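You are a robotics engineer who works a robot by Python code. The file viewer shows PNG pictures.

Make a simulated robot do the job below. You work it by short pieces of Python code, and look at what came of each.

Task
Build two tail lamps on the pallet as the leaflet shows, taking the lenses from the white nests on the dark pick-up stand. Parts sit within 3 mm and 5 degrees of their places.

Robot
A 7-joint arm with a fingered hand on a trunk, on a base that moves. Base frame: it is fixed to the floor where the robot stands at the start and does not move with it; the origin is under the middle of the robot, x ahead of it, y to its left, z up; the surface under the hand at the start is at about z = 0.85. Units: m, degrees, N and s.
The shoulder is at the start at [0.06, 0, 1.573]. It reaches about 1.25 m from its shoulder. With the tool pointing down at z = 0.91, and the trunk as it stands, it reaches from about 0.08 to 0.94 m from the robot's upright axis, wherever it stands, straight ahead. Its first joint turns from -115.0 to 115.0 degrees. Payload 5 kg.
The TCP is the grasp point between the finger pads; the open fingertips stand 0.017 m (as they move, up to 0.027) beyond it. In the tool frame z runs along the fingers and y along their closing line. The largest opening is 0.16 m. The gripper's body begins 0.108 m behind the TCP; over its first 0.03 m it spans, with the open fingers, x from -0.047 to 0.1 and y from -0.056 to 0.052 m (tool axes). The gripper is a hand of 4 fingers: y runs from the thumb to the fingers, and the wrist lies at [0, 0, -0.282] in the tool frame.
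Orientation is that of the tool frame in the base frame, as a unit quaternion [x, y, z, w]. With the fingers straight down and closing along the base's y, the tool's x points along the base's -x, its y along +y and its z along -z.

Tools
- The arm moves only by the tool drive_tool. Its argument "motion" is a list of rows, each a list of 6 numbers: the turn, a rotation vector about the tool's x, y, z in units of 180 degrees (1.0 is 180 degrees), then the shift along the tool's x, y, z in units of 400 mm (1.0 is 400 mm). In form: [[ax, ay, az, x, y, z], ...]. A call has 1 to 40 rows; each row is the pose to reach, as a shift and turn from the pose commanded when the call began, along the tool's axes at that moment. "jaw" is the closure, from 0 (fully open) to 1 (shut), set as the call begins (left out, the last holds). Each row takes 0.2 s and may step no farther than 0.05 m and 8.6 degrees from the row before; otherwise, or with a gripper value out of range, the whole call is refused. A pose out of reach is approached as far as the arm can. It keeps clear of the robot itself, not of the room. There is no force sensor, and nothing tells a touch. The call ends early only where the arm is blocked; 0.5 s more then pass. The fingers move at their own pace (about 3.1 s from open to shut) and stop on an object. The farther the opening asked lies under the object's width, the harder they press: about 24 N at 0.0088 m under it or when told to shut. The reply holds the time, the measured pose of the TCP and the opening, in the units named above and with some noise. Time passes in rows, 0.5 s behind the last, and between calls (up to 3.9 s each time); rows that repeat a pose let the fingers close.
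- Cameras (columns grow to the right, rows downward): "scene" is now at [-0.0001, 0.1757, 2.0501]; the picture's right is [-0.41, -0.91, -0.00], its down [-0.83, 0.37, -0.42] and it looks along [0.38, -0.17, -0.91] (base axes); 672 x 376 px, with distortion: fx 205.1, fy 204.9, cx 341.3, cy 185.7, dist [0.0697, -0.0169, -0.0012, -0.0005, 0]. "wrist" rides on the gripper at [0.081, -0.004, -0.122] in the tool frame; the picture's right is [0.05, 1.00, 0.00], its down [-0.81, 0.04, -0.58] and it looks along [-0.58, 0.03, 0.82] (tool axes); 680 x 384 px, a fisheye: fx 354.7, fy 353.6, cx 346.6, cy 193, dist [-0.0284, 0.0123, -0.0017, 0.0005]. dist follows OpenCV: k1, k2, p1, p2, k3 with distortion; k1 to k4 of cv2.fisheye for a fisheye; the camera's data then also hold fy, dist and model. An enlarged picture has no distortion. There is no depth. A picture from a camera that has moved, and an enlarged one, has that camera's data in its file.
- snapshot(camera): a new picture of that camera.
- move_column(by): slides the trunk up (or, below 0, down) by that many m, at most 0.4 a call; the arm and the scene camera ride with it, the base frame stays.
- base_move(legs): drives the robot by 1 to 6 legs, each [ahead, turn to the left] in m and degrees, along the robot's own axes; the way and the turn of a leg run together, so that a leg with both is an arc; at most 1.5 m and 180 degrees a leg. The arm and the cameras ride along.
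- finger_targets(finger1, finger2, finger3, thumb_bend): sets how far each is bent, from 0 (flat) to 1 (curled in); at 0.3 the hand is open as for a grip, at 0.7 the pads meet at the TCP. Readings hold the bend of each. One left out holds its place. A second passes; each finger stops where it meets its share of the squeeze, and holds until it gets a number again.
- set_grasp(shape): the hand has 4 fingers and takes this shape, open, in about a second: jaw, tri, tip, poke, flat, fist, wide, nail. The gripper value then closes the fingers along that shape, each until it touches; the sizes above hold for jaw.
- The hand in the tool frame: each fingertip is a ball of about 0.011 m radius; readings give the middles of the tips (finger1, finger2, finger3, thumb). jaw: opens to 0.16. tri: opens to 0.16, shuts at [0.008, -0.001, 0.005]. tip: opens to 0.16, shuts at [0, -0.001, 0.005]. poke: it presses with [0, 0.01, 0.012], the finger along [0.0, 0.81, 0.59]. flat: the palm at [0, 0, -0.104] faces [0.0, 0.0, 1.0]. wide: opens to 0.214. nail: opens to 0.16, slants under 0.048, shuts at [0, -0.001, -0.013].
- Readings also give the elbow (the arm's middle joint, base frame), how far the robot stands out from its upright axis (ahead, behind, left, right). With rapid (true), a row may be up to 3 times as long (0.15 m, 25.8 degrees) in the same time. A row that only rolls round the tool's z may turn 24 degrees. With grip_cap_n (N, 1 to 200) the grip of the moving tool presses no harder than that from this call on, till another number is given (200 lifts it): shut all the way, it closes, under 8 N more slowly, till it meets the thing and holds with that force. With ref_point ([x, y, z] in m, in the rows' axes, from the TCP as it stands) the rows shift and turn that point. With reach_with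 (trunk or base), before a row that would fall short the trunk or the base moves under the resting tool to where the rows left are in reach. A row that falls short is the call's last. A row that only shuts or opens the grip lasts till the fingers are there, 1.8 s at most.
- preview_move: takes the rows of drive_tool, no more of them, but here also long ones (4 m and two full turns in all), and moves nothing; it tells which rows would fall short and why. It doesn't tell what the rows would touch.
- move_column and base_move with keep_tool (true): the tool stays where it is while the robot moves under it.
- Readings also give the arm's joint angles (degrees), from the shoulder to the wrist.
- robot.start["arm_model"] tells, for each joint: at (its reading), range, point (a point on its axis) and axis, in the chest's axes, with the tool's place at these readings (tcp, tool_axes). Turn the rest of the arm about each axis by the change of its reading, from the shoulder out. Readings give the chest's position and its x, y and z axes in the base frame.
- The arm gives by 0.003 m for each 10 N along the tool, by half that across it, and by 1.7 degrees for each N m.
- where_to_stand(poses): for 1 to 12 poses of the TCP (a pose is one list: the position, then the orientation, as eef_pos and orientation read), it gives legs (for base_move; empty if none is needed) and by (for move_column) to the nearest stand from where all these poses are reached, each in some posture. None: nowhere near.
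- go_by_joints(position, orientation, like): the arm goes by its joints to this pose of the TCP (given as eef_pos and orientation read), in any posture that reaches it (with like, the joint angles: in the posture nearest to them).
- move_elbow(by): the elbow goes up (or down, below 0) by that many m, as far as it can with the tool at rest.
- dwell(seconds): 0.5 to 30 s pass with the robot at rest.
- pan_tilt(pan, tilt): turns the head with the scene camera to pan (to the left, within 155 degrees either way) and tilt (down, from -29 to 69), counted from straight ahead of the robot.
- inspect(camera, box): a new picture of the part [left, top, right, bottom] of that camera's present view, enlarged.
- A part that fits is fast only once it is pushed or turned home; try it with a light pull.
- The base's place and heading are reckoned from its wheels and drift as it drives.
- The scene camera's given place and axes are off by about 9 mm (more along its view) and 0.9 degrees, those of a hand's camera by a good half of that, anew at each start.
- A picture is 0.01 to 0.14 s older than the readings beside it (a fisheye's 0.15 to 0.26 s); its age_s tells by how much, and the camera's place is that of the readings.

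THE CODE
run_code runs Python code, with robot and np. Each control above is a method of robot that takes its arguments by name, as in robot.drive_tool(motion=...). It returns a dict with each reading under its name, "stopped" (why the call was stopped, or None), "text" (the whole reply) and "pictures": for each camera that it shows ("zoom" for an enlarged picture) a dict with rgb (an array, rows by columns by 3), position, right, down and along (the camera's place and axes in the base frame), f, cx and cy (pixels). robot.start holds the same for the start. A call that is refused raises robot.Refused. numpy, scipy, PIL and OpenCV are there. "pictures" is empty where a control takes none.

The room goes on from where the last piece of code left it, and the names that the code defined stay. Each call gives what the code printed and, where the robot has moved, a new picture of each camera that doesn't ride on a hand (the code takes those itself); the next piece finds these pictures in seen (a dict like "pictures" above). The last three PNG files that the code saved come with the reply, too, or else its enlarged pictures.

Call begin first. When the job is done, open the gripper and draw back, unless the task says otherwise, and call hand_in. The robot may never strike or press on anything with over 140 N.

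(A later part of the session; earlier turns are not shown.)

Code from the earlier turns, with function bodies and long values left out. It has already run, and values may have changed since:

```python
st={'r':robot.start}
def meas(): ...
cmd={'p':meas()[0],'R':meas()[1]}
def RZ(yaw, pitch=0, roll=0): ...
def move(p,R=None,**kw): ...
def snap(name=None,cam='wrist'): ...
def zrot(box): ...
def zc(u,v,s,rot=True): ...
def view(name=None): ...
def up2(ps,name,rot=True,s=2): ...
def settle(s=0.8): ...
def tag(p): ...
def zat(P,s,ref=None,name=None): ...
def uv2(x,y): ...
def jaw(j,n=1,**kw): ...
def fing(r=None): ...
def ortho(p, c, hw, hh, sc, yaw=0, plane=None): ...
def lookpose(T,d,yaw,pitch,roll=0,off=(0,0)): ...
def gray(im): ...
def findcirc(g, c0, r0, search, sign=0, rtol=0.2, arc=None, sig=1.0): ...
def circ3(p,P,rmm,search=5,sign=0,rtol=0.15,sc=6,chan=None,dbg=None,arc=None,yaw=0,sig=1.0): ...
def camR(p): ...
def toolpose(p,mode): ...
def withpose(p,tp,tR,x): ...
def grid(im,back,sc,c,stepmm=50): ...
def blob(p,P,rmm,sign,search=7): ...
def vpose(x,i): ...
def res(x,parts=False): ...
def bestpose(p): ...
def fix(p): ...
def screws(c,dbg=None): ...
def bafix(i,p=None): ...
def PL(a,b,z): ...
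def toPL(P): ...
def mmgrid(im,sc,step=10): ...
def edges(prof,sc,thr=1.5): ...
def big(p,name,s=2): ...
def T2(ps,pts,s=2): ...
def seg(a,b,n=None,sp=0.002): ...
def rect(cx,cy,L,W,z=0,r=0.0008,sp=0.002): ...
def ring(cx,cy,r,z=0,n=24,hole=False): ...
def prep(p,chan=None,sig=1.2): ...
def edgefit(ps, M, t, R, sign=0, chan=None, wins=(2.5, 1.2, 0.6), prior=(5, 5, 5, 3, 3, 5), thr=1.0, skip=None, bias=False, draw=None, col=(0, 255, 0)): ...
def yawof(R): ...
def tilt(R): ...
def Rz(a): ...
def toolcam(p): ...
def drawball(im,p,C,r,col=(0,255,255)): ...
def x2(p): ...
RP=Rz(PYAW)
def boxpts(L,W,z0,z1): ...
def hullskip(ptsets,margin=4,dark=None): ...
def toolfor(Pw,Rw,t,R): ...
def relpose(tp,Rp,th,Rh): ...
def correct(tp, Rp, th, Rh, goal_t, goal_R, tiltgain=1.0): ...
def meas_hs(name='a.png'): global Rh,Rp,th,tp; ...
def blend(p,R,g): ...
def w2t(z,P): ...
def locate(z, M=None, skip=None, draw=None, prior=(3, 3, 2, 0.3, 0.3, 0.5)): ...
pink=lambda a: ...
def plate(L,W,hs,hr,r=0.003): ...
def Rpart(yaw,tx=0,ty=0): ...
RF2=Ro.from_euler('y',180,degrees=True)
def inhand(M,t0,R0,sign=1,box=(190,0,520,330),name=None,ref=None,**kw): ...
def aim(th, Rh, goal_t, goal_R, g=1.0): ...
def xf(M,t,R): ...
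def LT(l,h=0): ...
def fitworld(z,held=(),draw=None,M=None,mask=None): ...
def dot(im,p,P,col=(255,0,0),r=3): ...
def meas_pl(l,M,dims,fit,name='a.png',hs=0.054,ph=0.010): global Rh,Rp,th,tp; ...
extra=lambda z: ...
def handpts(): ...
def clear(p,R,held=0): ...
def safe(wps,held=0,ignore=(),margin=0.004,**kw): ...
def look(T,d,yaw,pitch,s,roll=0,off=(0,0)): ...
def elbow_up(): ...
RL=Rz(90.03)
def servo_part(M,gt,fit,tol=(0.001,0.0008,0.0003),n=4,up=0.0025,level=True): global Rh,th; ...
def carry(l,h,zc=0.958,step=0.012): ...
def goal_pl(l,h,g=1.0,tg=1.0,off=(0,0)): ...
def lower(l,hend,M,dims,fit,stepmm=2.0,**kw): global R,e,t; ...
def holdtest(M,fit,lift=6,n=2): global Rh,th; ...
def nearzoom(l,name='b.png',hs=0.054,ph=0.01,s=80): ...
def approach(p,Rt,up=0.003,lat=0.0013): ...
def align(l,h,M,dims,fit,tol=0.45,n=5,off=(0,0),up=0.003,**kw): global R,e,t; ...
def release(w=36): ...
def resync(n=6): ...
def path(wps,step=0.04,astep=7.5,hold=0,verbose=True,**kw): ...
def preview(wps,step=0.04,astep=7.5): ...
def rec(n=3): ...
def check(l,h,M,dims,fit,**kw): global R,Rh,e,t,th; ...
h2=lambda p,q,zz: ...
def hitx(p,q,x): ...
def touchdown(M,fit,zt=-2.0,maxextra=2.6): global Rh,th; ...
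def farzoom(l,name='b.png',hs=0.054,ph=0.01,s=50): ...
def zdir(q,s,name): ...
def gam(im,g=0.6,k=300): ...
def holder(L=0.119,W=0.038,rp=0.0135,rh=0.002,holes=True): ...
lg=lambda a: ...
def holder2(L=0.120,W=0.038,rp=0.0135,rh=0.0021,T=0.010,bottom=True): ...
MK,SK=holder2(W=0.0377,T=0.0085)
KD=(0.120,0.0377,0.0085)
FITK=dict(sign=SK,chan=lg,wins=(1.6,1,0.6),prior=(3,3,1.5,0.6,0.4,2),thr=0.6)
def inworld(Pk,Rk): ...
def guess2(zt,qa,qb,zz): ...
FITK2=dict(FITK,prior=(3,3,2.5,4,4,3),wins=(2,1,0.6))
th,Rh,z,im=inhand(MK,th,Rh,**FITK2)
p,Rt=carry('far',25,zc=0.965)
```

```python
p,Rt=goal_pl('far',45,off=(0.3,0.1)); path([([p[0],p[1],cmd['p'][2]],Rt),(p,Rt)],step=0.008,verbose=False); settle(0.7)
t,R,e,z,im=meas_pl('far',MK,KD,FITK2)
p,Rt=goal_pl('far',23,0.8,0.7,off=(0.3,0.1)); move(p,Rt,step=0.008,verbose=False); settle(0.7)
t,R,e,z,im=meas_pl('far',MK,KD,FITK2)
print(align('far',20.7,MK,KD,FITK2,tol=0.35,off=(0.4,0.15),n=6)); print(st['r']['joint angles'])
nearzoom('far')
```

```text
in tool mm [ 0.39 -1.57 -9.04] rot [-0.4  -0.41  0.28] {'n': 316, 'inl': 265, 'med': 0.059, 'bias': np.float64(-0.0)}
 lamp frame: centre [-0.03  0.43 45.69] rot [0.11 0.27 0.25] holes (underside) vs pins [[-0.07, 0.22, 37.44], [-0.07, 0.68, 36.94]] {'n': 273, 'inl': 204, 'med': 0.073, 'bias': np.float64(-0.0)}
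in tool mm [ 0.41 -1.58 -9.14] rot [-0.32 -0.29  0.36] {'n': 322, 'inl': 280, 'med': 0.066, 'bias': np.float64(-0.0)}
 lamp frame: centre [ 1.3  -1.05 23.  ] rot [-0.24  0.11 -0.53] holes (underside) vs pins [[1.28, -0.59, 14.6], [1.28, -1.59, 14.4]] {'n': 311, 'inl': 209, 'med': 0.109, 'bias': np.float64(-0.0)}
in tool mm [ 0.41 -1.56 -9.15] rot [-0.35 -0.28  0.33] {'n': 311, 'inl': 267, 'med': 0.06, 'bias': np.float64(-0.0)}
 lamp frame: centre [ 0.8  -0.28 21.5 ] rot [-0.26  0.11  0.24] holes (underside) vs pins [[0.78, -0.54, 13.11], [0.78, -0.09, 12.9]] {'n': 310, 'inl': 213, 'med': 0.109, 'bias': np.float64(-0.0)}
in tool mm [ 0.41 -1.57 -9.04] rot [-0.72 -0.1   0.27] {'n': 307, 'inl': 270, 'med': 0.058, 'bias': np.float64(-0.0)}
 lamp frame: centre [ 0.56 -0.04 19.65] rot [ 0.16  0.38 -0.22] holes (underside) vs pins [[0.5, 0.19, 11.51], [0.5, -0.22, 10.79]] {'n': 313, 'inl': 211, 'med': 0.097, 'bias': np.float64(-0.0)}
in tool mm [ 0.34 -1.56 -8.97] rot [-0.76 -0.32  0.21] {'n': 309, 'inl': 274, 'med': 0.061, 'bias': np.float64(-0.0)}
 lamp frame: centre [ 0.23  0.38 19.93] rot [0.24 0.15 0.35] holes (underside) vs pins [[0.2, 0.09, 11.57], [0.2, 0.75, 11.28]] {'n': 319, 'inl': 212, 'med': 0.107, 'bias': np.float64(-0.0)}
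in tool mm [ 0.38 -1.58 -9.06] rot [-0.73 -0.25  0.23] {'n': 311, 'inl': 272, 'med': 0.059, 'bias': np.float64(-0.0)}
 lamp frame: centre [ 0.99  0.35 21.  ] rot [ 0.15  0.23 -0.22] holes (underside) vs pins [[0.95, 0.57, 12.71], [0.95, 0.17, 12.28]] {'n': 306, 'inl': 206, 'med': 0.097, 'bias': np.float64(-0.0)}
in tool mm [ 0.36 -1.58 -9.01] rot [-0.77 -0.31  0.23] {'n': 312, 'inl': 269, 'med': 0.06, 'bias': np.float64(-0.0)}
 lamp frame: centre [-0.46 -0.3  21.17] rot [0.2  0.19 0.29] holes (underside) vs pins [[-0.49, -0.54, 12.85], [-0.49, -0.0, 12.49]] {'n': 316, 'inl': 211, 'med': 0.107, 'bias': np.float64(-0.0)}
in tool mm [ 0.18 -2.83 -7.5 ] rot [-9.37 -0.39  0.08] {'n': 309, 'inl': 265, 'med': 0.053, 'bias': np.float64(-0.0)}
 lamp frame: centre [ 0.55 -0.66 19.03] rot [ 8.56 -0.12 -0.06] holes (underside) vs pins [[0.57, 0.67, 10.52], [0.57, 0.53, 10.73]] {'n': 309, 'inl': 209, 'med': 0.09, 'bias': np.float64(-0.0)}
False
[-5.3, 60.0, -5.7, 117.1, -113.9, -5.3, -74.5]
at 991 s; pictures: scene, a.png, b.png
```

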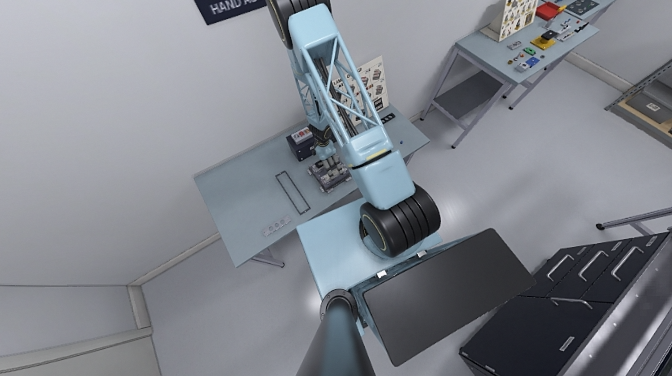

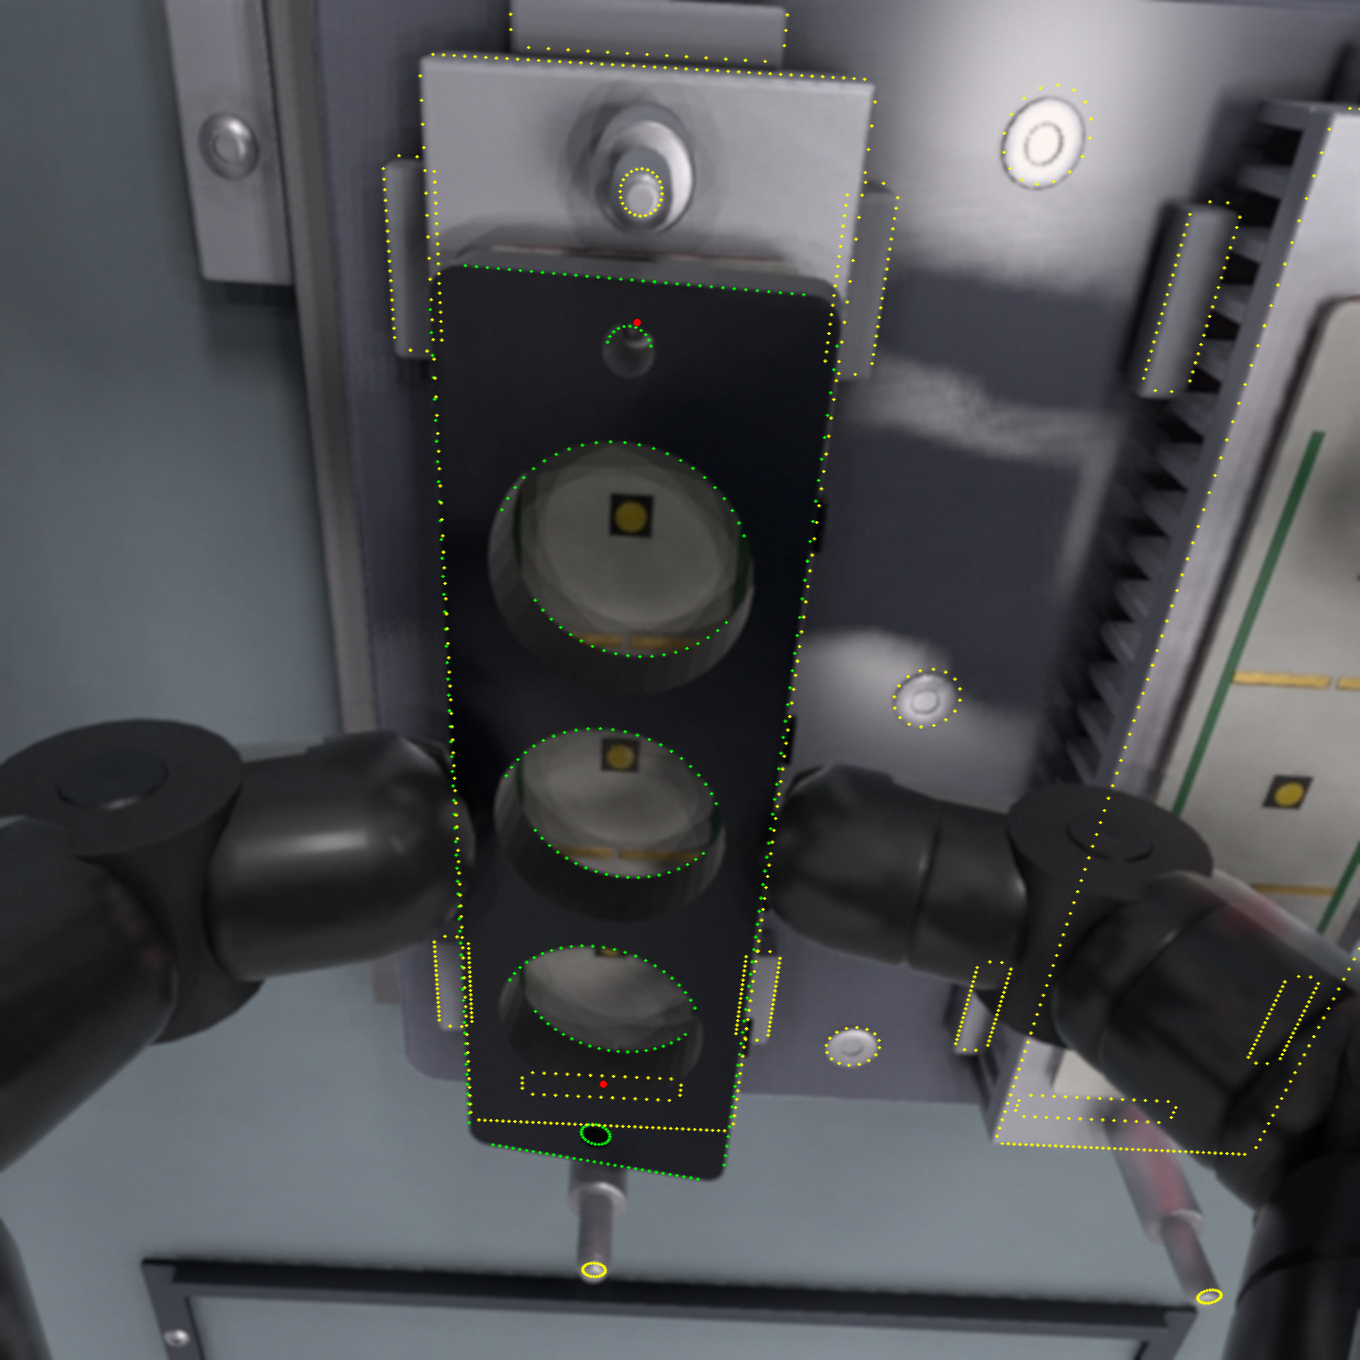

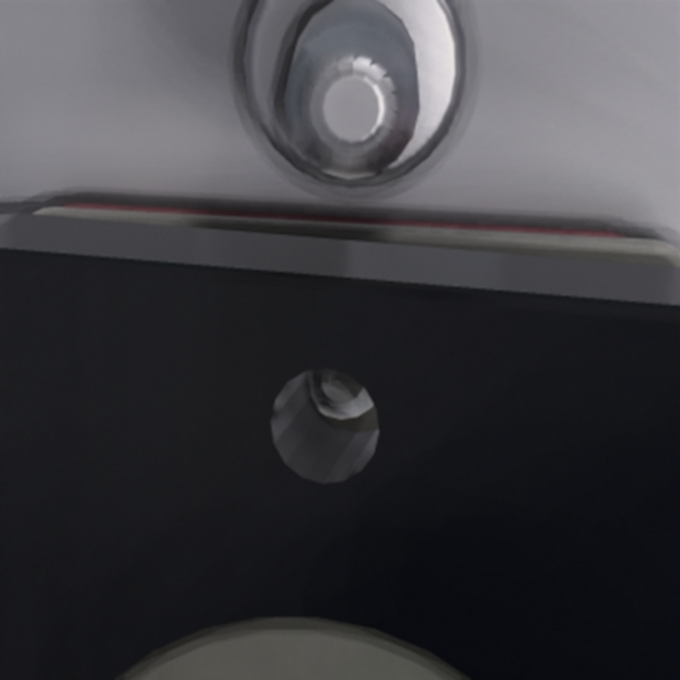

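```python
fing()
FITK3=dict(FITK2,prior=(3,3,2.5,6,4,3))
move(cmd['p']+cmd['R'].apply([0,-0.0003,0.0015]),verbose=False); settle(0.6)
t,R,e,z,im=meas_pl('far',MK,KD,FITK3)
move(cmd['p']+[0,0,-0.0014],verbose=False); settle(0.6)
t,R,e,z,im=meas_pl('far',MK,KD,FITK3); fing(); nearzoom('far')
```

```text
991.4 nail w 0.0327 bend [0.11, 0.68, 0.14, 0.51] tips [[30.9, 112.1, -4.5], [0.2, 25.1, -13.2], [-30.1, 110.1, -4.5], [0.1, -30.5, -13.2]]
in tool mm [ 0.28 -3.15 -8.19] rot [-11.86  -0.37  -0.01] {'n': 319, 'inl': 263, 'med': 0.048, 'bias': np.float64(0.0)}
 lamp frame: centre [ 0.5  -1.2  19.02] rot [10.99 -0.11  0.03] holes (underside) vs pins [[0.52, 0.4, 10.57], [0.52, 0.43, 10.78]] {'n': 311, 'inl': 207, 'med': 0.092, 'bias': np.float64(-0.0)}
in tool mm [ 0.4  -3.44 -9.04] rot [-14.42  -0.91  -0.14] {'n': 306, 'inl': 247, 'med': 0.052, 'bias': np.float64(0.0)}
 lamp frame: centre [ 0.4  -1.75 18.43] rot [13.6  -0.6   0.15] holes (underside) vs pins [[0.48, 0.18, 9.59], [0.48, 0.32, 10.74]] {'n': 319, 'inl': 212, 'med': 0.096, 'bias': np.float64(-0.0)}
993.8 nail w 0.0328 bend [0.11, 0.69, 0.14, 0.51] tips [[30.9, 112.1, -4.5], [0.2, 25.1, -13.2], [-30.1, 110.1, -4.5], [0.1, -30.5, -13.2]]
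at 994 s; pictures: scene, a.png, b.png
```

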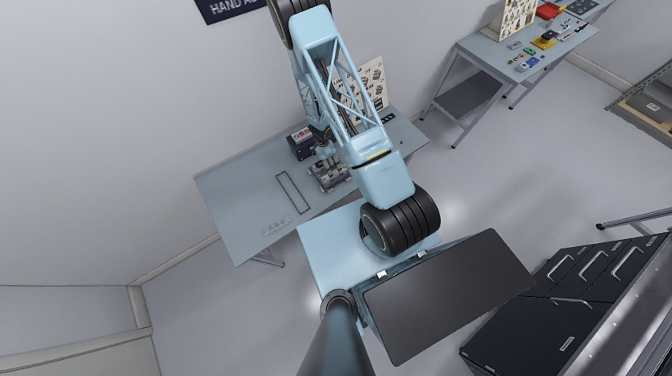

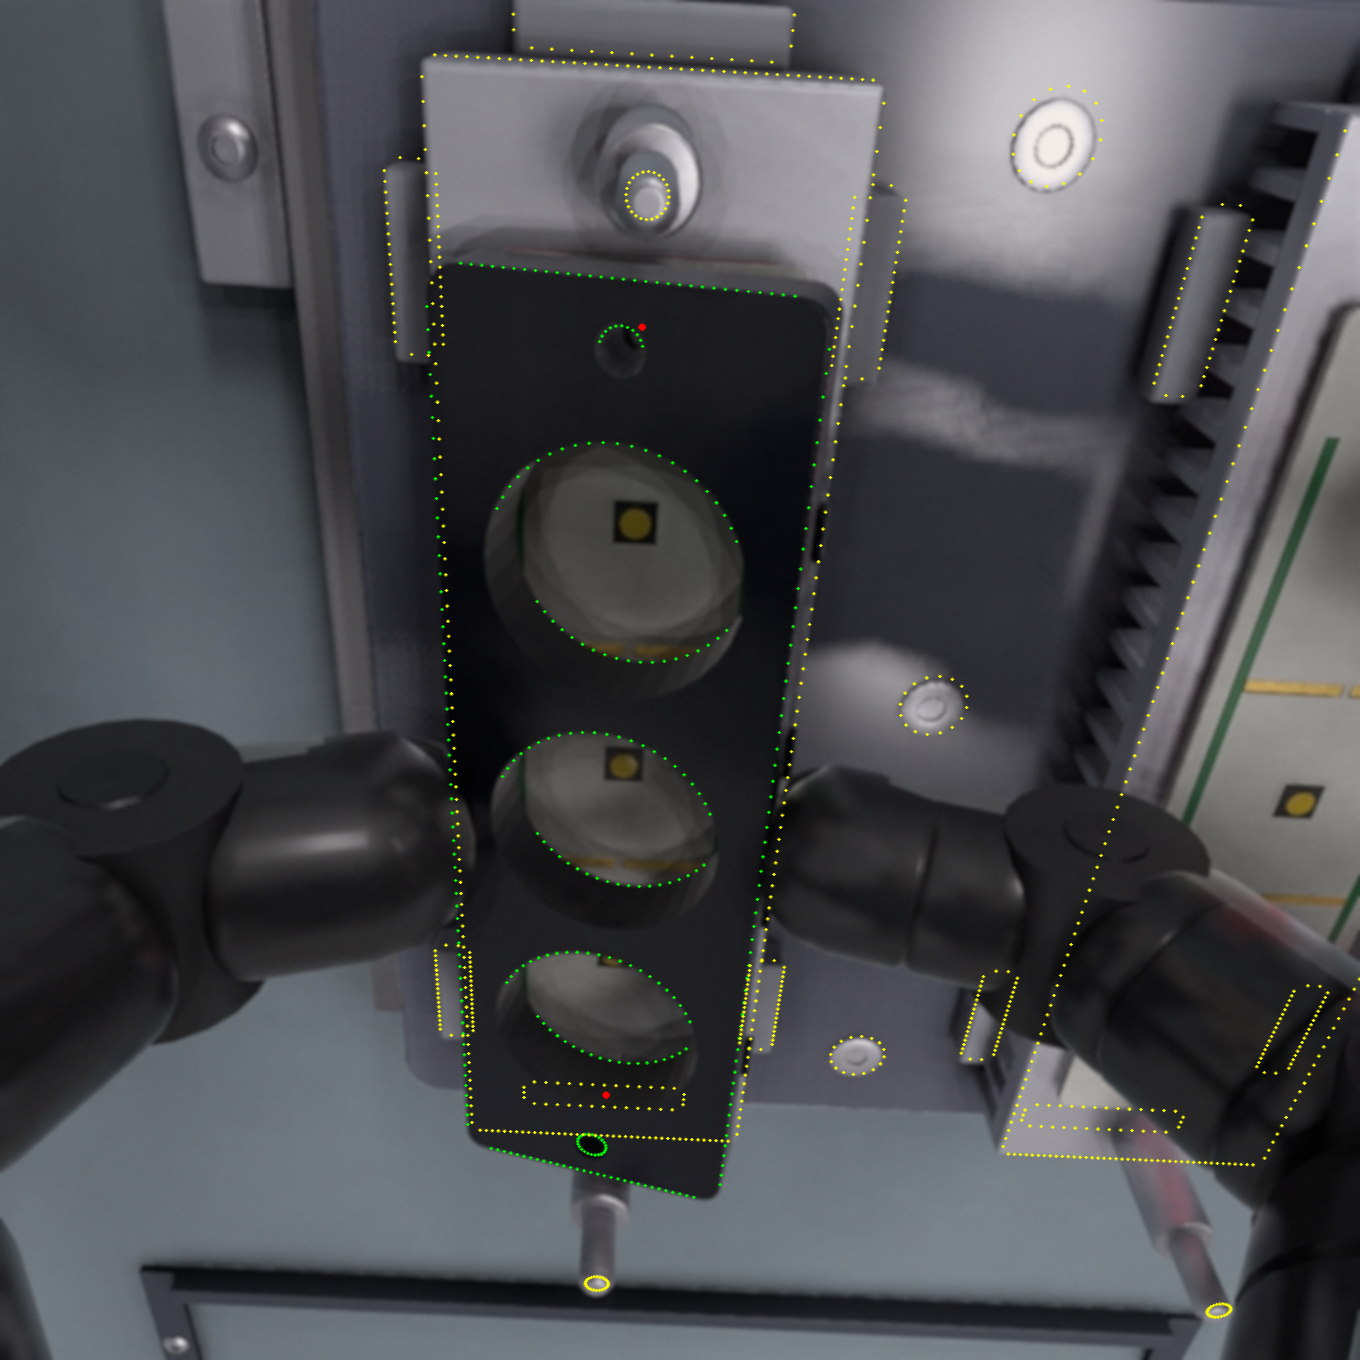

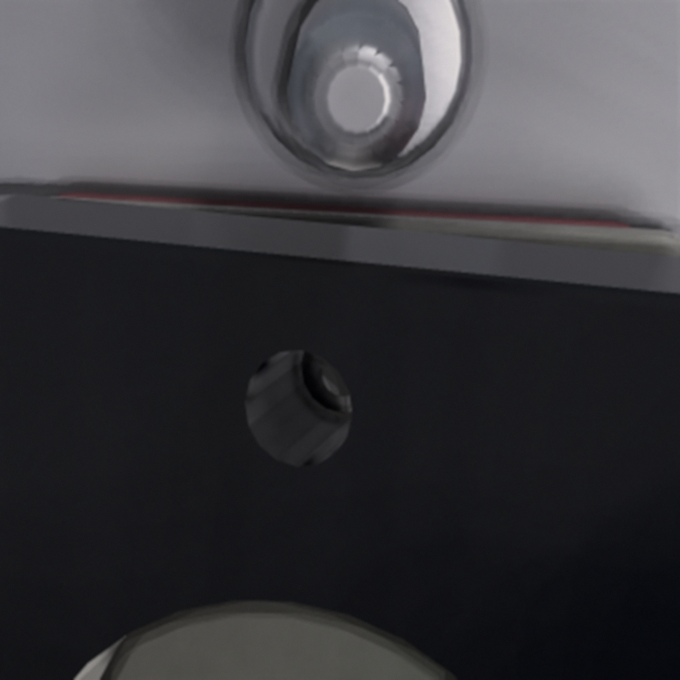

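```python
move(cmd['p']+[0,0,0.004],step=0.002,verbose=False); settle(1.0)
t,R,e,z,im=meas_pl('far',MK,KD,FITK3); fing()
settle(2.0); t,R,e,z,im=meas_pl('far',MK,KD,FITK3)
```

```text
in tool mm [ 0.42 -2.92 -7.6 ] rot [-14.51  -0.21   0.04] {'n': 302, 'inl': 254, 'med': 0.046, 'bias': np.float64(0.0)}
 lamp frame: centre [ 0.52 -1.27 20.08] rot [13.75  0.07 -0.02] holes (underside) vs pins [[0.51, 0.76, 11.89], [0.51, 0.74, 11.75]] {'n': 305, 'inl': 205, 'med': 0.094, 'bias': np.float64(-0.0)}
995.6 nail w 0.0305 bend [0.11, 0.68, 0.14, 0.52] tips [[30.9, 112.1, -4.5], [-0.1, 25.2, -11.9], [-30.1, 110.1, -4.5], [0.4, -28.3, -14.6]]
in tool mm [ 0.42 -2.92 -7.61] rot [-14.51  -0.21   0.04] {'n': 301, 'inl': 253, 'med': 0.048, 'bias': np.float64(0.0)}
 lamp frame: centre [ 0.52 -1.31 20.05] rot [13.78  0.09 -0.02] holes (underside) vs pins [[0.5, 0.72, 11.88], [0.5, 0.7, 11.7]] {'n': 308, 'inl': 202, 'med': 0.095, 'bias': np.float64(-0.0)}
at 998 s; pictures: scene, a.png
```

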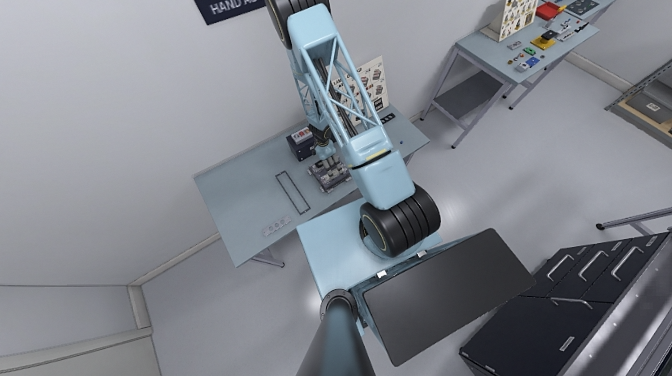

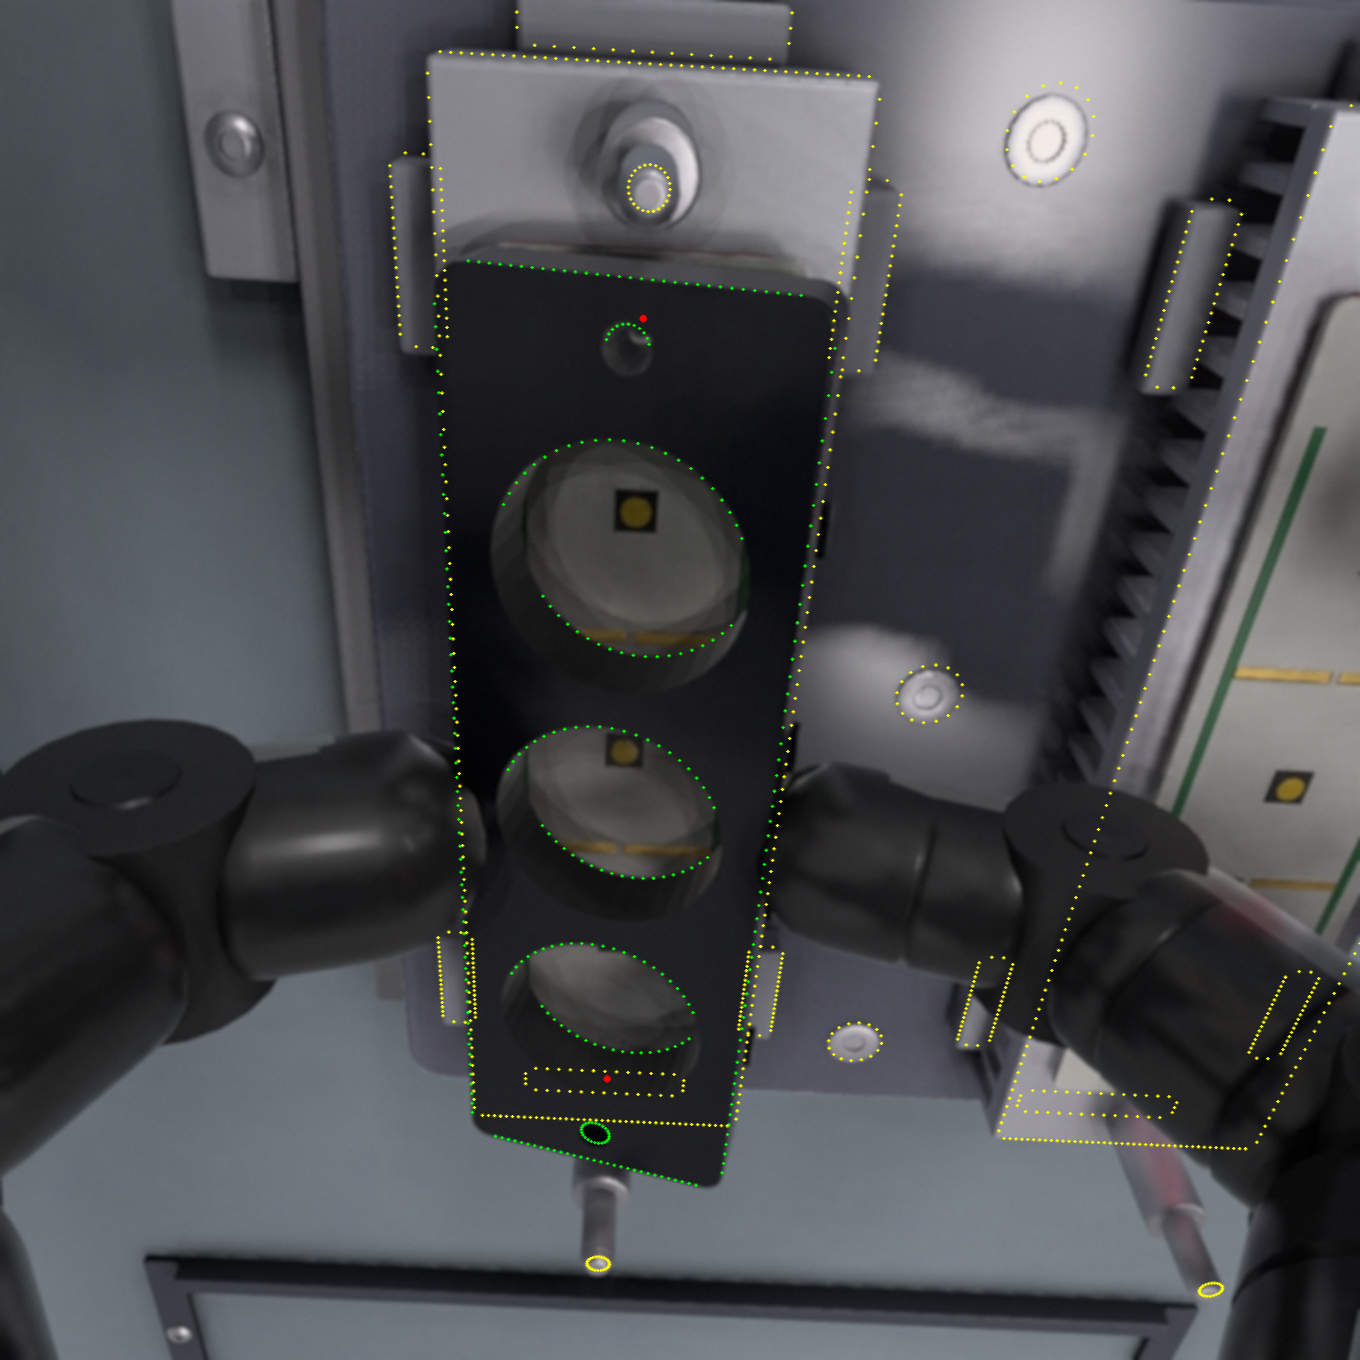

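```python
th_old=th.copy()
move(cmd['p']+[0,0,0.003],step=0.0015,verbose=False); settle(2.0)
t,R,e,z,im=meas_pl('far',MK,KD,FITK3); fing()
if abs(th[2]-th_old[2])<0.0003:
    move([cmd['p'][0],cmd['p'][1],0.960],step=0.005,verbose=False); settle(0.5); th,Rh,z,im=inhand(MK,th,Rh,**FITK3)
    path([([0.56,0.16,0.960],None),([0.55,0.20,0.93],None),([0.55,0.365,0.885],None)],step=0.009,verbose=False); settle(0.6); fing()
    th,Rh,z,im=inhand(MK,th,Rh,name='a.png',**FITK3)
```

```text
in tool mm [ 0.43 -2.92 -7.63] rot [-14.61  -0.21   0.03] {'n': 306, 'inl': 253, 'med': 0.048, 'bias': np.float64(0.0)}
 lamp frame: centre [ 0.51 -1.55 23.15] rot [13.78  0.01 -0.01] holes (underside) vs pins [[0.5, 0.48, 14.91], [0.5, 0.47, 14.88]] {'n': 300, 'inl': 200, 'med': 0.095, 'bias': np.float64(-0.0)}
1000.2 nail w 0.0305 bend [0.11, 0.68, 0.14, 0.52] tips [[30.9, 112.1, -4.5], [-0.1, 25.2, -11.9], [-30.1, 110.1, -4.5], [0.4, -28.3, -14.6]]
in tool mm [ 0.36 -2.87 -7.49] rot [-14.46  -0.33   0.04] {'n': 311, 'inl': 254, 'med': 0.044, 'bias': np.float64(-0.0)}
1013.0 nail w 0.0297 bend [0.11, 0.68, 0.14, 0.52] tips [[30.9, 112.1, -4.5], [-0.3, 25.0, -12.0], [-30.1, 110.1, -4.5], [0.4, -28.3, -14.6]]
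in tool mm [ 0.45 -2.69 -7.18] rot [-13.73  -0.33   0.04] {'n': 314, 'inl': 276, 'med': 0.04, 'bias': np.float64(-0.0)}
at 1013 s; pictures: scene, a.png
```

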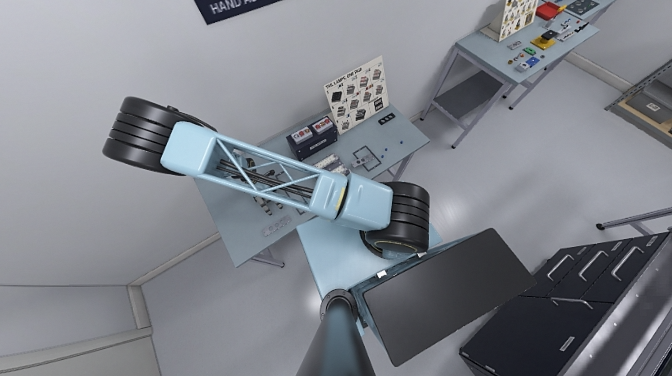

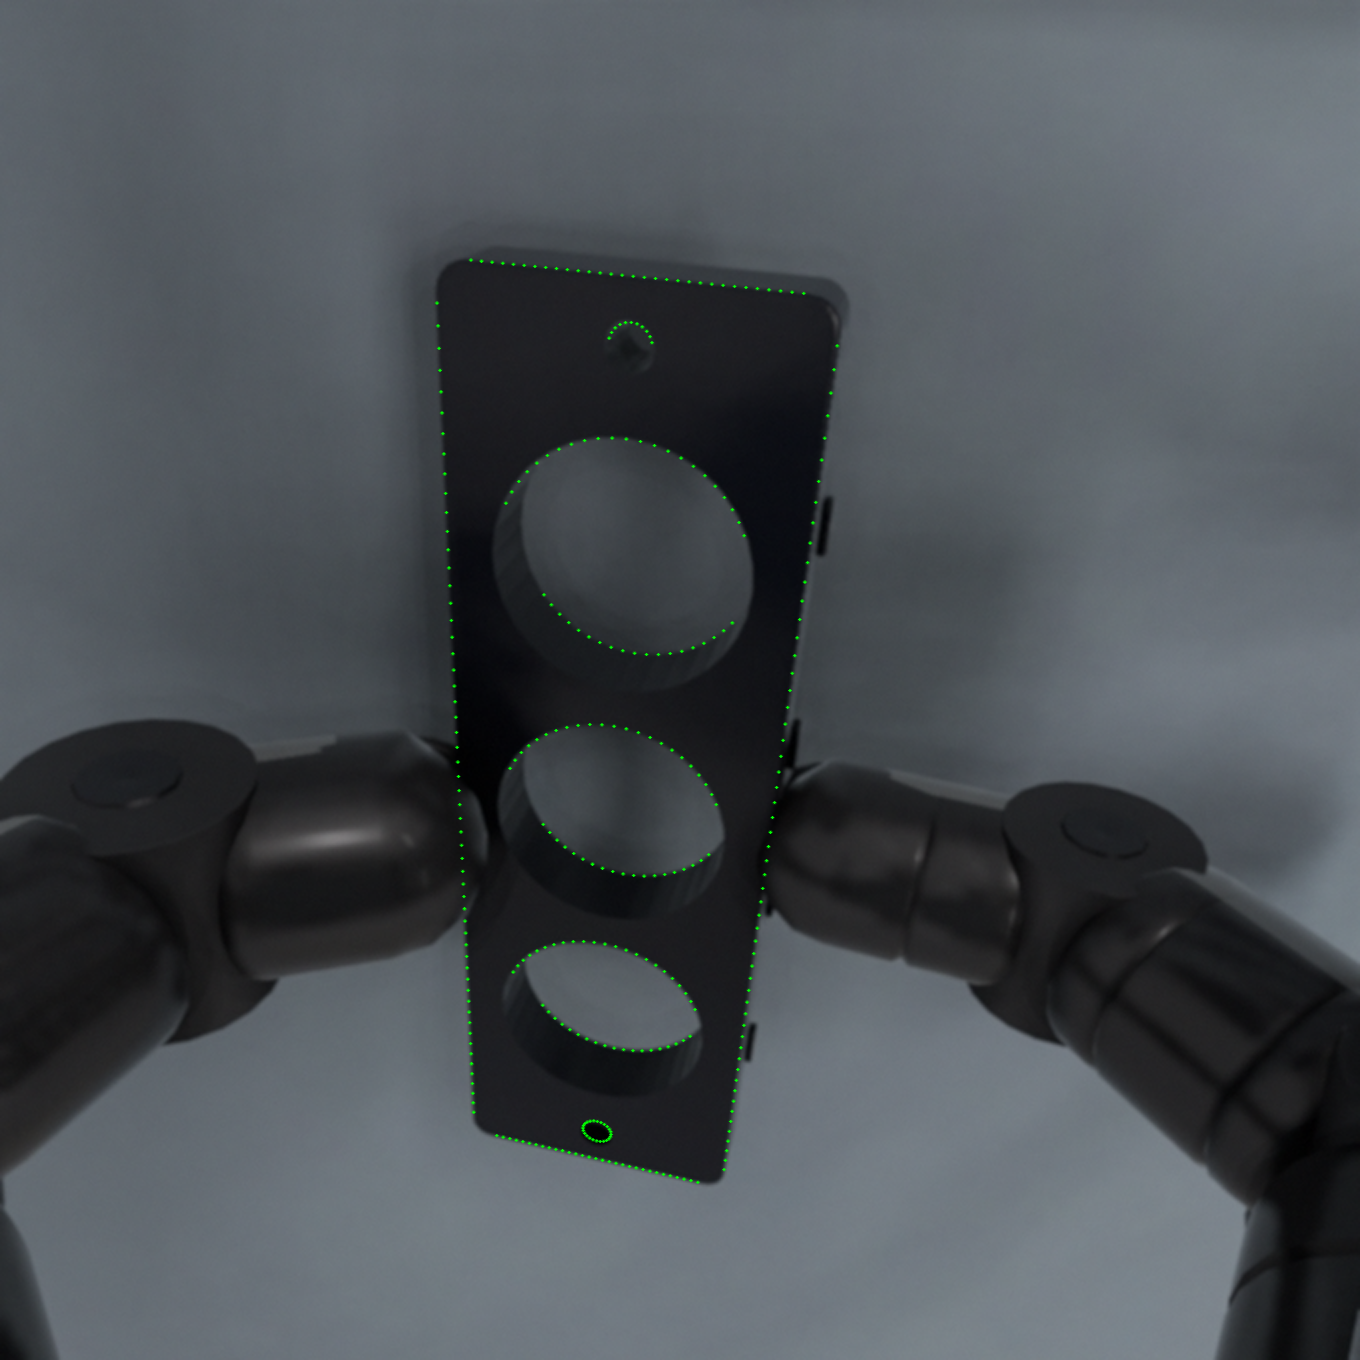

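```python
move([0.55,0.365,0.860],step=0.008,verbose=False); move([0.55,0.365,0.8548],step=0.002,verbose=False); settle(0.6)
th,Rh,z,im=inhand(MK,th,Rh,**FITK3)
jaw(1-48/160,2,grip_cap_n=3); settle(1.0); fing()
move(cmd['p']+[0,0,0.003],verbose=False); settle(0.6)
th,Rh,z,im=inhand(MK,np.array([0.0004,-0.001,-0.0005]),RF2,name='a.png',**dict(FITK,wins=(3,2,1,0.6),prior=(3,3,2,0.6,0.4,2)))
```

```text
in tool mm [ 0.49 -2.71 -7.29] rot [-13.52  -0.27   0.09] {'n': 278, 'inl': 231, 'med': 0.059, 'bias': np.float64(0.0)}
1018.2 nail w 0.0491 bend [0.06, 0.62, 0.01, 0.46] tips [[30.3, 119.3, -10.4], [0.3, 34.2, -11.3], [-30.1, 124.9, -15.6], [-0.2, -36.0, -13.8]]
in tool mm [-0.05 -2.79 -1.52] rot [-0.68 -0.35  0.23] {'n': 310, 'inl': 270, 'med': 0.066, 'bias': np.float64(-0.0)}
at 1020 s; pictures: scene, a.png
```

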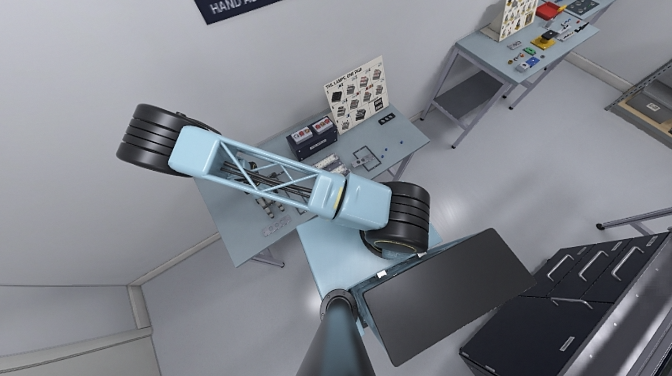

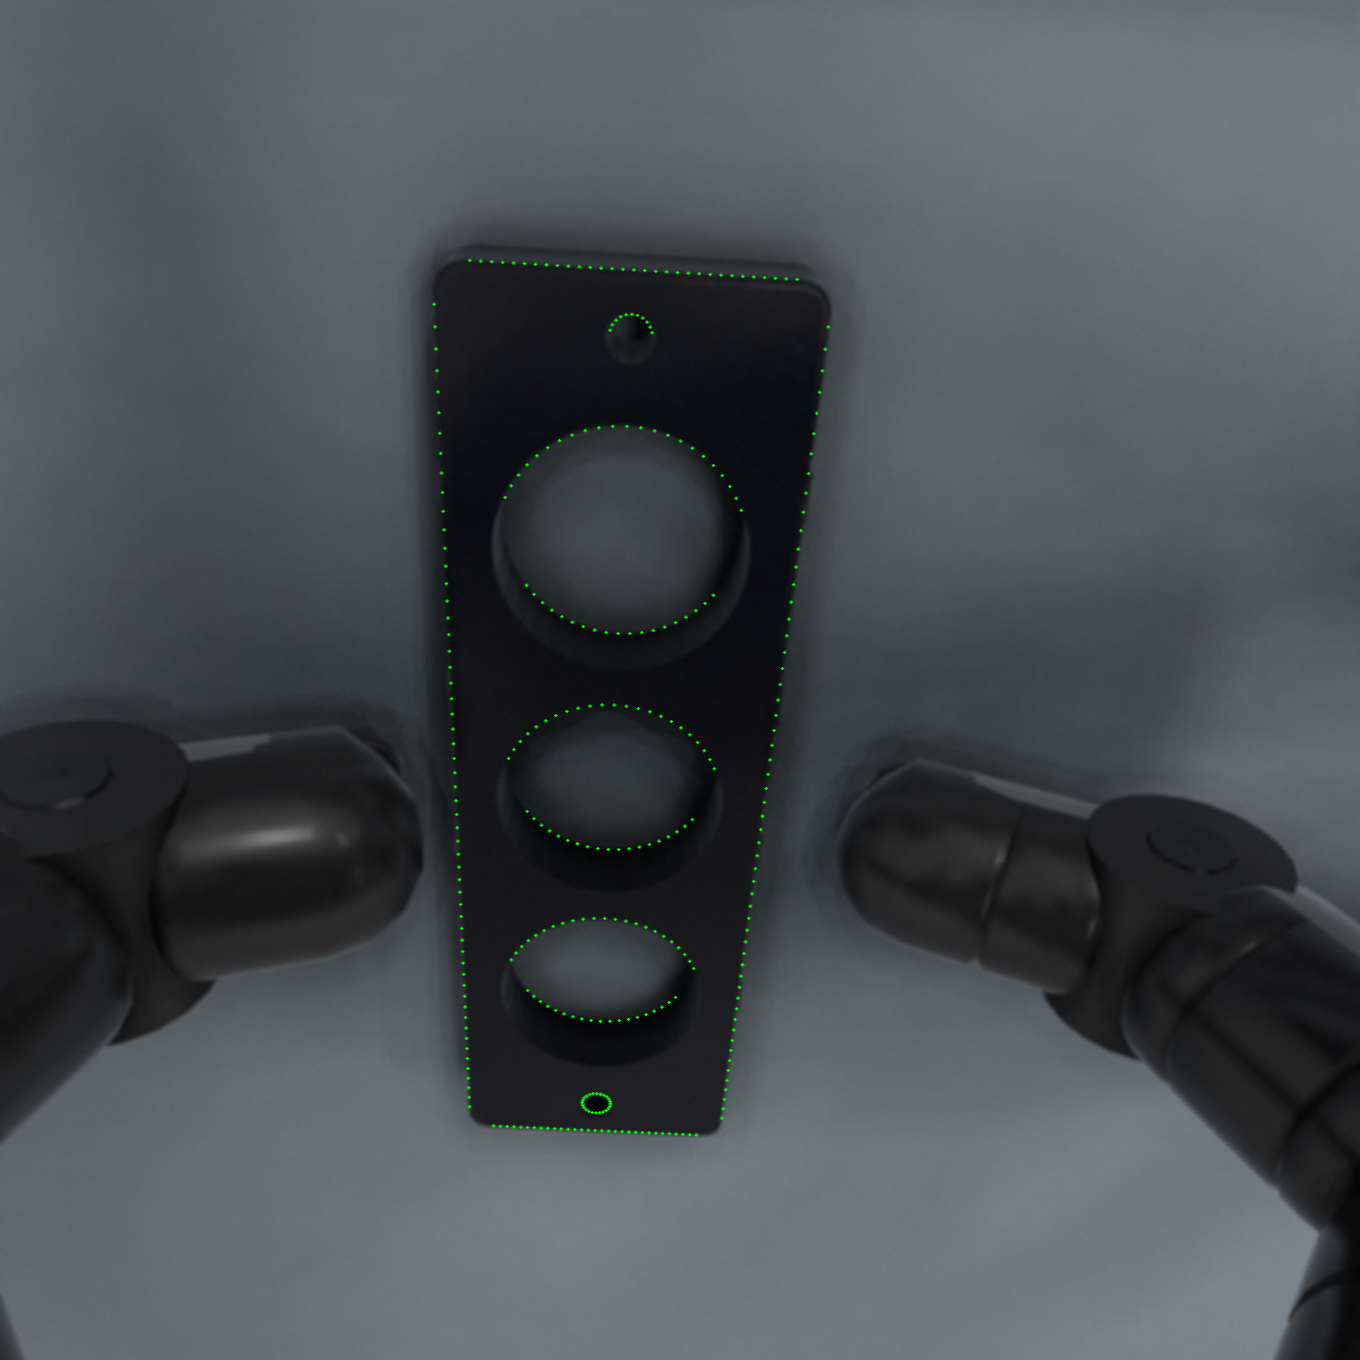

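```python
z,im=servo_part(MK,np.array([0,-0.0012,-0.004]),FITK,tol=(0.001,0.001,0.0004),n=3)
jaw(1,3,grip_cap_n=3); settle(1.5); fing(); th,Rh,z,im=inhand(MK,th,Rh,**FITK2)
holdtest(MK,FITK2,lift=6,n=2)
```

```text
in tool mm [ 0.17 -0.02 -2.94] rot [-0.04  0.07 -0.22] {'n': 312, 'inl': 272, 'med': 0.069, 'bias': np.float64(-0.0)}
in tool mm [ 0.25 -1.59 -4.62] rot [-0.04 -0.    0.28] {'n': 311, 'inl': 274, 'med': 0.072, 'bias': np.float64(-0.0)}
in tool mm [ 0.59 -0.97 -3.63] rot [-0.07 -0.01 -0.22] {'n': 311, 'inl': 273, 'med': 0.067, 'bias': np.float64(-0.0)}
1027.1 nail w 0.0286 bend [0.14, 0.69, 0.13, 0.51] tips [[30.6, 110.5, -5.0], [0.6, 23.3, -12.4], [-30.4, 111.5, -5.2], [-0.2, -29.6, -13.7]]
in tool mm [ 0.51 -2.27 -3.31] rot [ 0.11  0.06 -0.  ] {'n': 295, 'inl': 251, 'med': 0.064, 'bias': np.float64(-0.0)}
1028.7 nail w 0.0286 bend [0.14, 0.69, 0.14, 0.51] tips [[30.0, 111.0, -4.1], [0.6, 23.3, -12.4], [-29.9, 111.7, -4.3], [-0.2, -29.6, -13.7]]
in tool mm [ 0.51 -2.18 -3.09] rot [ 0.45 -0.02 -0.  ] {'n': 287, 'inl': 245, 'med': 0.07, 'bias': np.float64(-0.0)}
1034.3 nail w 0.0286 bend [0.14, 0.69, 0.14, 0.51] tips [[30.0, 111.0, -4.1], [-1.4, 24.6, -12.2], [-29.9, 111.7, -4.3], [-0.2, -29.6, -13.7]]
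in tool mm [ 0.49 -2.16 -3.05] rot [ 0.52 -0.04  0.  ] {'n': 283, 'inl': 243, 'med': 0.066, 'bias': np.float64(-0.0)}
1039.8 nail w 0.0286 bend [0.14, 0.69, 0.14, 0.51] tips [[30.0, 111.0, -4.1], [-1.4, 24.6, -12.2], [-29.9, 111.7, -4.3], [-0.2, -29.6, -13.7]]
in tool mm [ 0.49 -2.16 -3.03] rot [ 0.56 -0.06  0.01] {'n': 287, 'inl': 245, 'med': 0.069, 'bias': np.float64(-0.0)}
at 1040 s; pictures: scene, a.png
```

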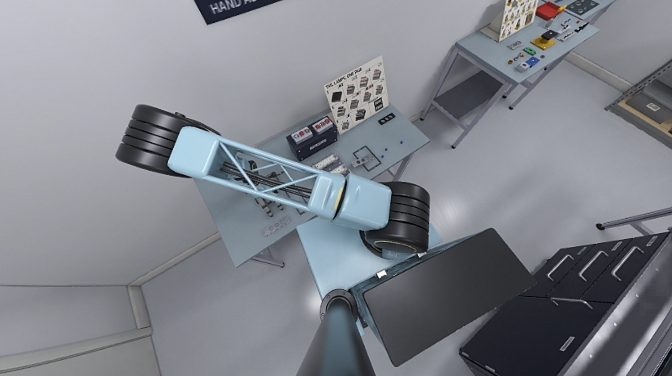

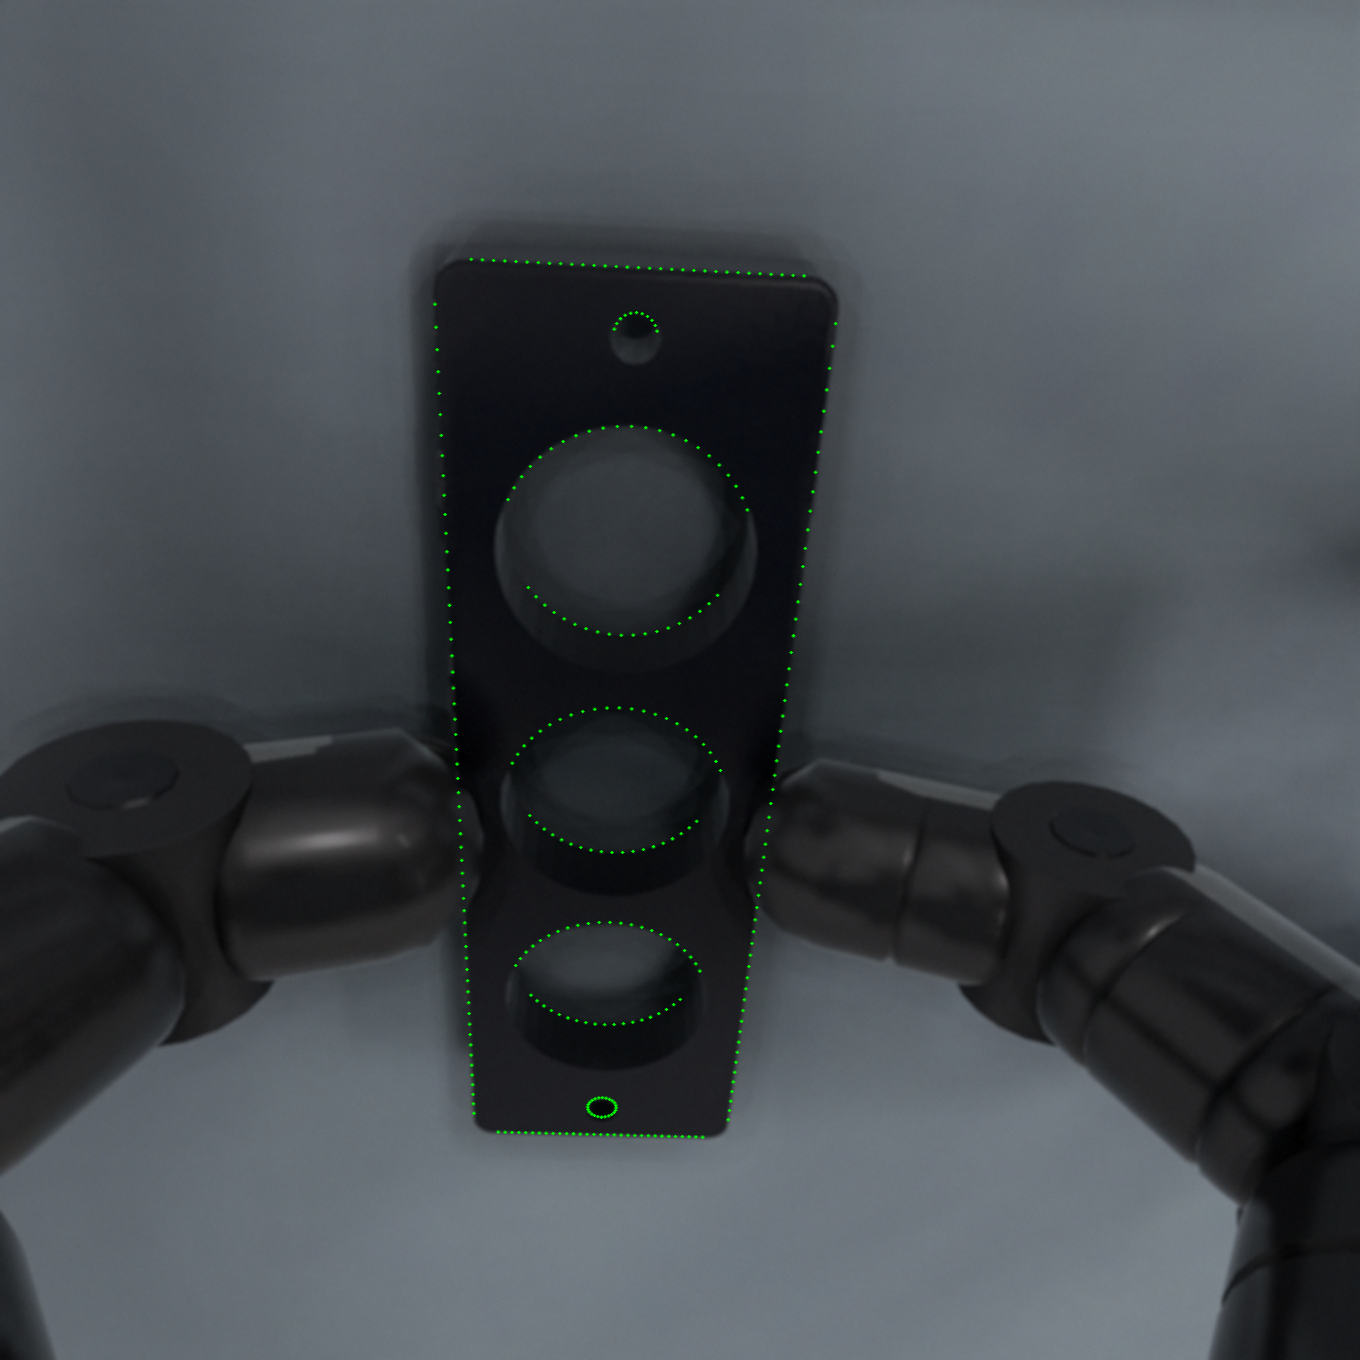

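```python
p,Rt=carry('far',25,zc=0.965); settle(0.8)
t,R,e,z,im=meas_pl('far',MK,KD,FITK2)
p,Rt=goal_pl('far',45,off=(0.3,0.1)); path([([p[0],p[1],cmd['p'][2]],Rt),(p,Rt)],step=0.008,verbose=False); settle(0.7)
t,R,e,z,im=meas_pl('far',MK,KD,FITK2); print(st['r']['joint angles'])
import io,contextlib
def qm(l,M,dims,fit,**kw):
    global t,R,e
    with contextlib.redirect_stdout(io.StringIO()): t,R,e,z,im=meas_pl(l,M,dims,fit,**kw)
    rv=np.degrees(R.as_rotvec()); print('  x %.2f y %.2f,%.2f  under %.2f,%.2f rot %.2f %.2f %.2f | in tool %s %s'%(e[:,0].mean(),e[0,1],e[1,1],e[0,2],e[1,2],*rv,(th*1000).round(2),np.degrees((Rh*RF2.inv()).as_rotvec()).round(1)))
    return z,im
def approach2(p,Rt,up=0.003,lat=0.002,ang=1.0):
    move(p+[lat,lat,up],Rz(ang)*Rt,verbose=False,hold=1); move(p,Rt,verbose=False); settle(0.6)
p0,R0c=cmd['p'].copy(),cmd['R']
for d,a in [((0,0),0),((0,0),0),((0.5,0),0.3),((0,0),0),((0,0.5),-0.3),((0,0),0),((-0.5,-0.5),0),((0,0),0)]:
    approach2(p0+(RP*RL).apply([d[0]/1000,d[1]/1000,0]),Rz(a)*R0c); print(d,a,end=''); qm('far',MK,KD,FITK2,name=None)
```

```text
1042.5 nail w 0.0286 bend [0.14, 0.69, 0.14, 0.51] tips [[30.0, 111.0, -4.1], [-1.4, 24.6, -12.2], [-29.9, 111.7, -4.3], [-0.2, -29.6, -13.7]]
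1049.1 nail w 0.0285 bend [0.14, 0.69, 0.14, 0.51] tips [[30.0, 111.0, -4.1], [-0.6, 23.3, -11.9], [-29.9, 111.7, -4.3], [-0.2, -29.6, -13.7]]
in tool mm [ 0.43 -2.18 -2.91] rot [ 0.72 -0.18 -0.  ] {'n': 309, 'inl': 250, 'med': 0.08, 'bias': np.float64(-0.0)}
 lamp frame: centre [ 1.73 -0.7  54.56] rot [-0.01 -0.39 -0.17] holes (underside) vs pins [[1.79, -0.54, 45.69], [1.79, -0.87, 46.43]] {'n': 257, 'inl': 207, 'med': 0.057, 'bias': np.float64(-0.0)}
in tool mm [ 0.43 -2.17 -2.88] rot [ 0.74 -0.18  0.01] {'n': 309, 'inl': 248, 'med': 0.066, 'bias': np.float64(-0.0)}
 lamp frame: centre [ 0.05  0.48 45.47] rot [ 0.34  0.1  -0.11] holes (underside) vs pins [[0.03, 0.64, 37.06], [0.03, 0.43, 36.87]] {'n': 272, 'inl': 200, 'med': 0.066, 'bias': np.float64(-0.0)}
[-14.5, 57.7, -16.0, 118.1, -114.3, -14.3, -70.0]
(0, 0) 0  x 0.40 y 0.24,0.13  under 36.68,36.48 rot 0.36 0.11 -0.06 | in tool [ 0.43 -2.18 -2.88] [ 0.7 -0.2  0. ]
(0, 0) 0  x 0.15 y 0.31,0.21  under 37.06,36.84 rot 0.39 0.12 -0.05 | in tool [ 0.44 -2.18 -2.88] [ 0.7 -0.2  0. ]
(0.5, 0) 0.3  x 0.14 y 0.23,1.13  under 37.13,36.89 rot 0.44 0.13 0.47 | in tool [ 0.44 -2.18 -2.88] [ 0.7 -0.2  0. ]
(0, 0) 0  x -0.56 y 0.24,0.24  under 37.47,36.59 rot 0.03 0.46 -0.00 | in tool [ 0.44 -2.18 -2.87] [ 0.7 -0.2  0. ]
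(0, 0.5) -0.3  x -0.16 y 1.12,0.67  under 37.43,37.37 rot -0.26 0.03 -0.24 | in tool [ 0.45 -2.17 -2.91] [ 0.7 -0.2  0. ]
(0, 0) 0  x 0.27 y 0.81,0.84  under 38.05,37.94 rot -0.17 0.06 0.02 | in tool [ 0.44 -2.18 -2.89] [ 0.7 -0.2  0. ]
(-0.5, -0.5) 0  x 0.23 y 0.17,0.21  under 37.73,37.68 rot -0.14 0.03 0.02 | in tool [ 0.44 -2.18 -2.86] [ 0.7 -0.2  0. ]
(0, 0) 0  x 0.65 y 0.59,0.57  under 37.35,37.15 rot -0.12 0.11 -0.01 | in tool [ 0.45 -2.18 -2.89] [ 0.8 -0.2  0. ]
at 1067 s; pictures: scene, a.png
```

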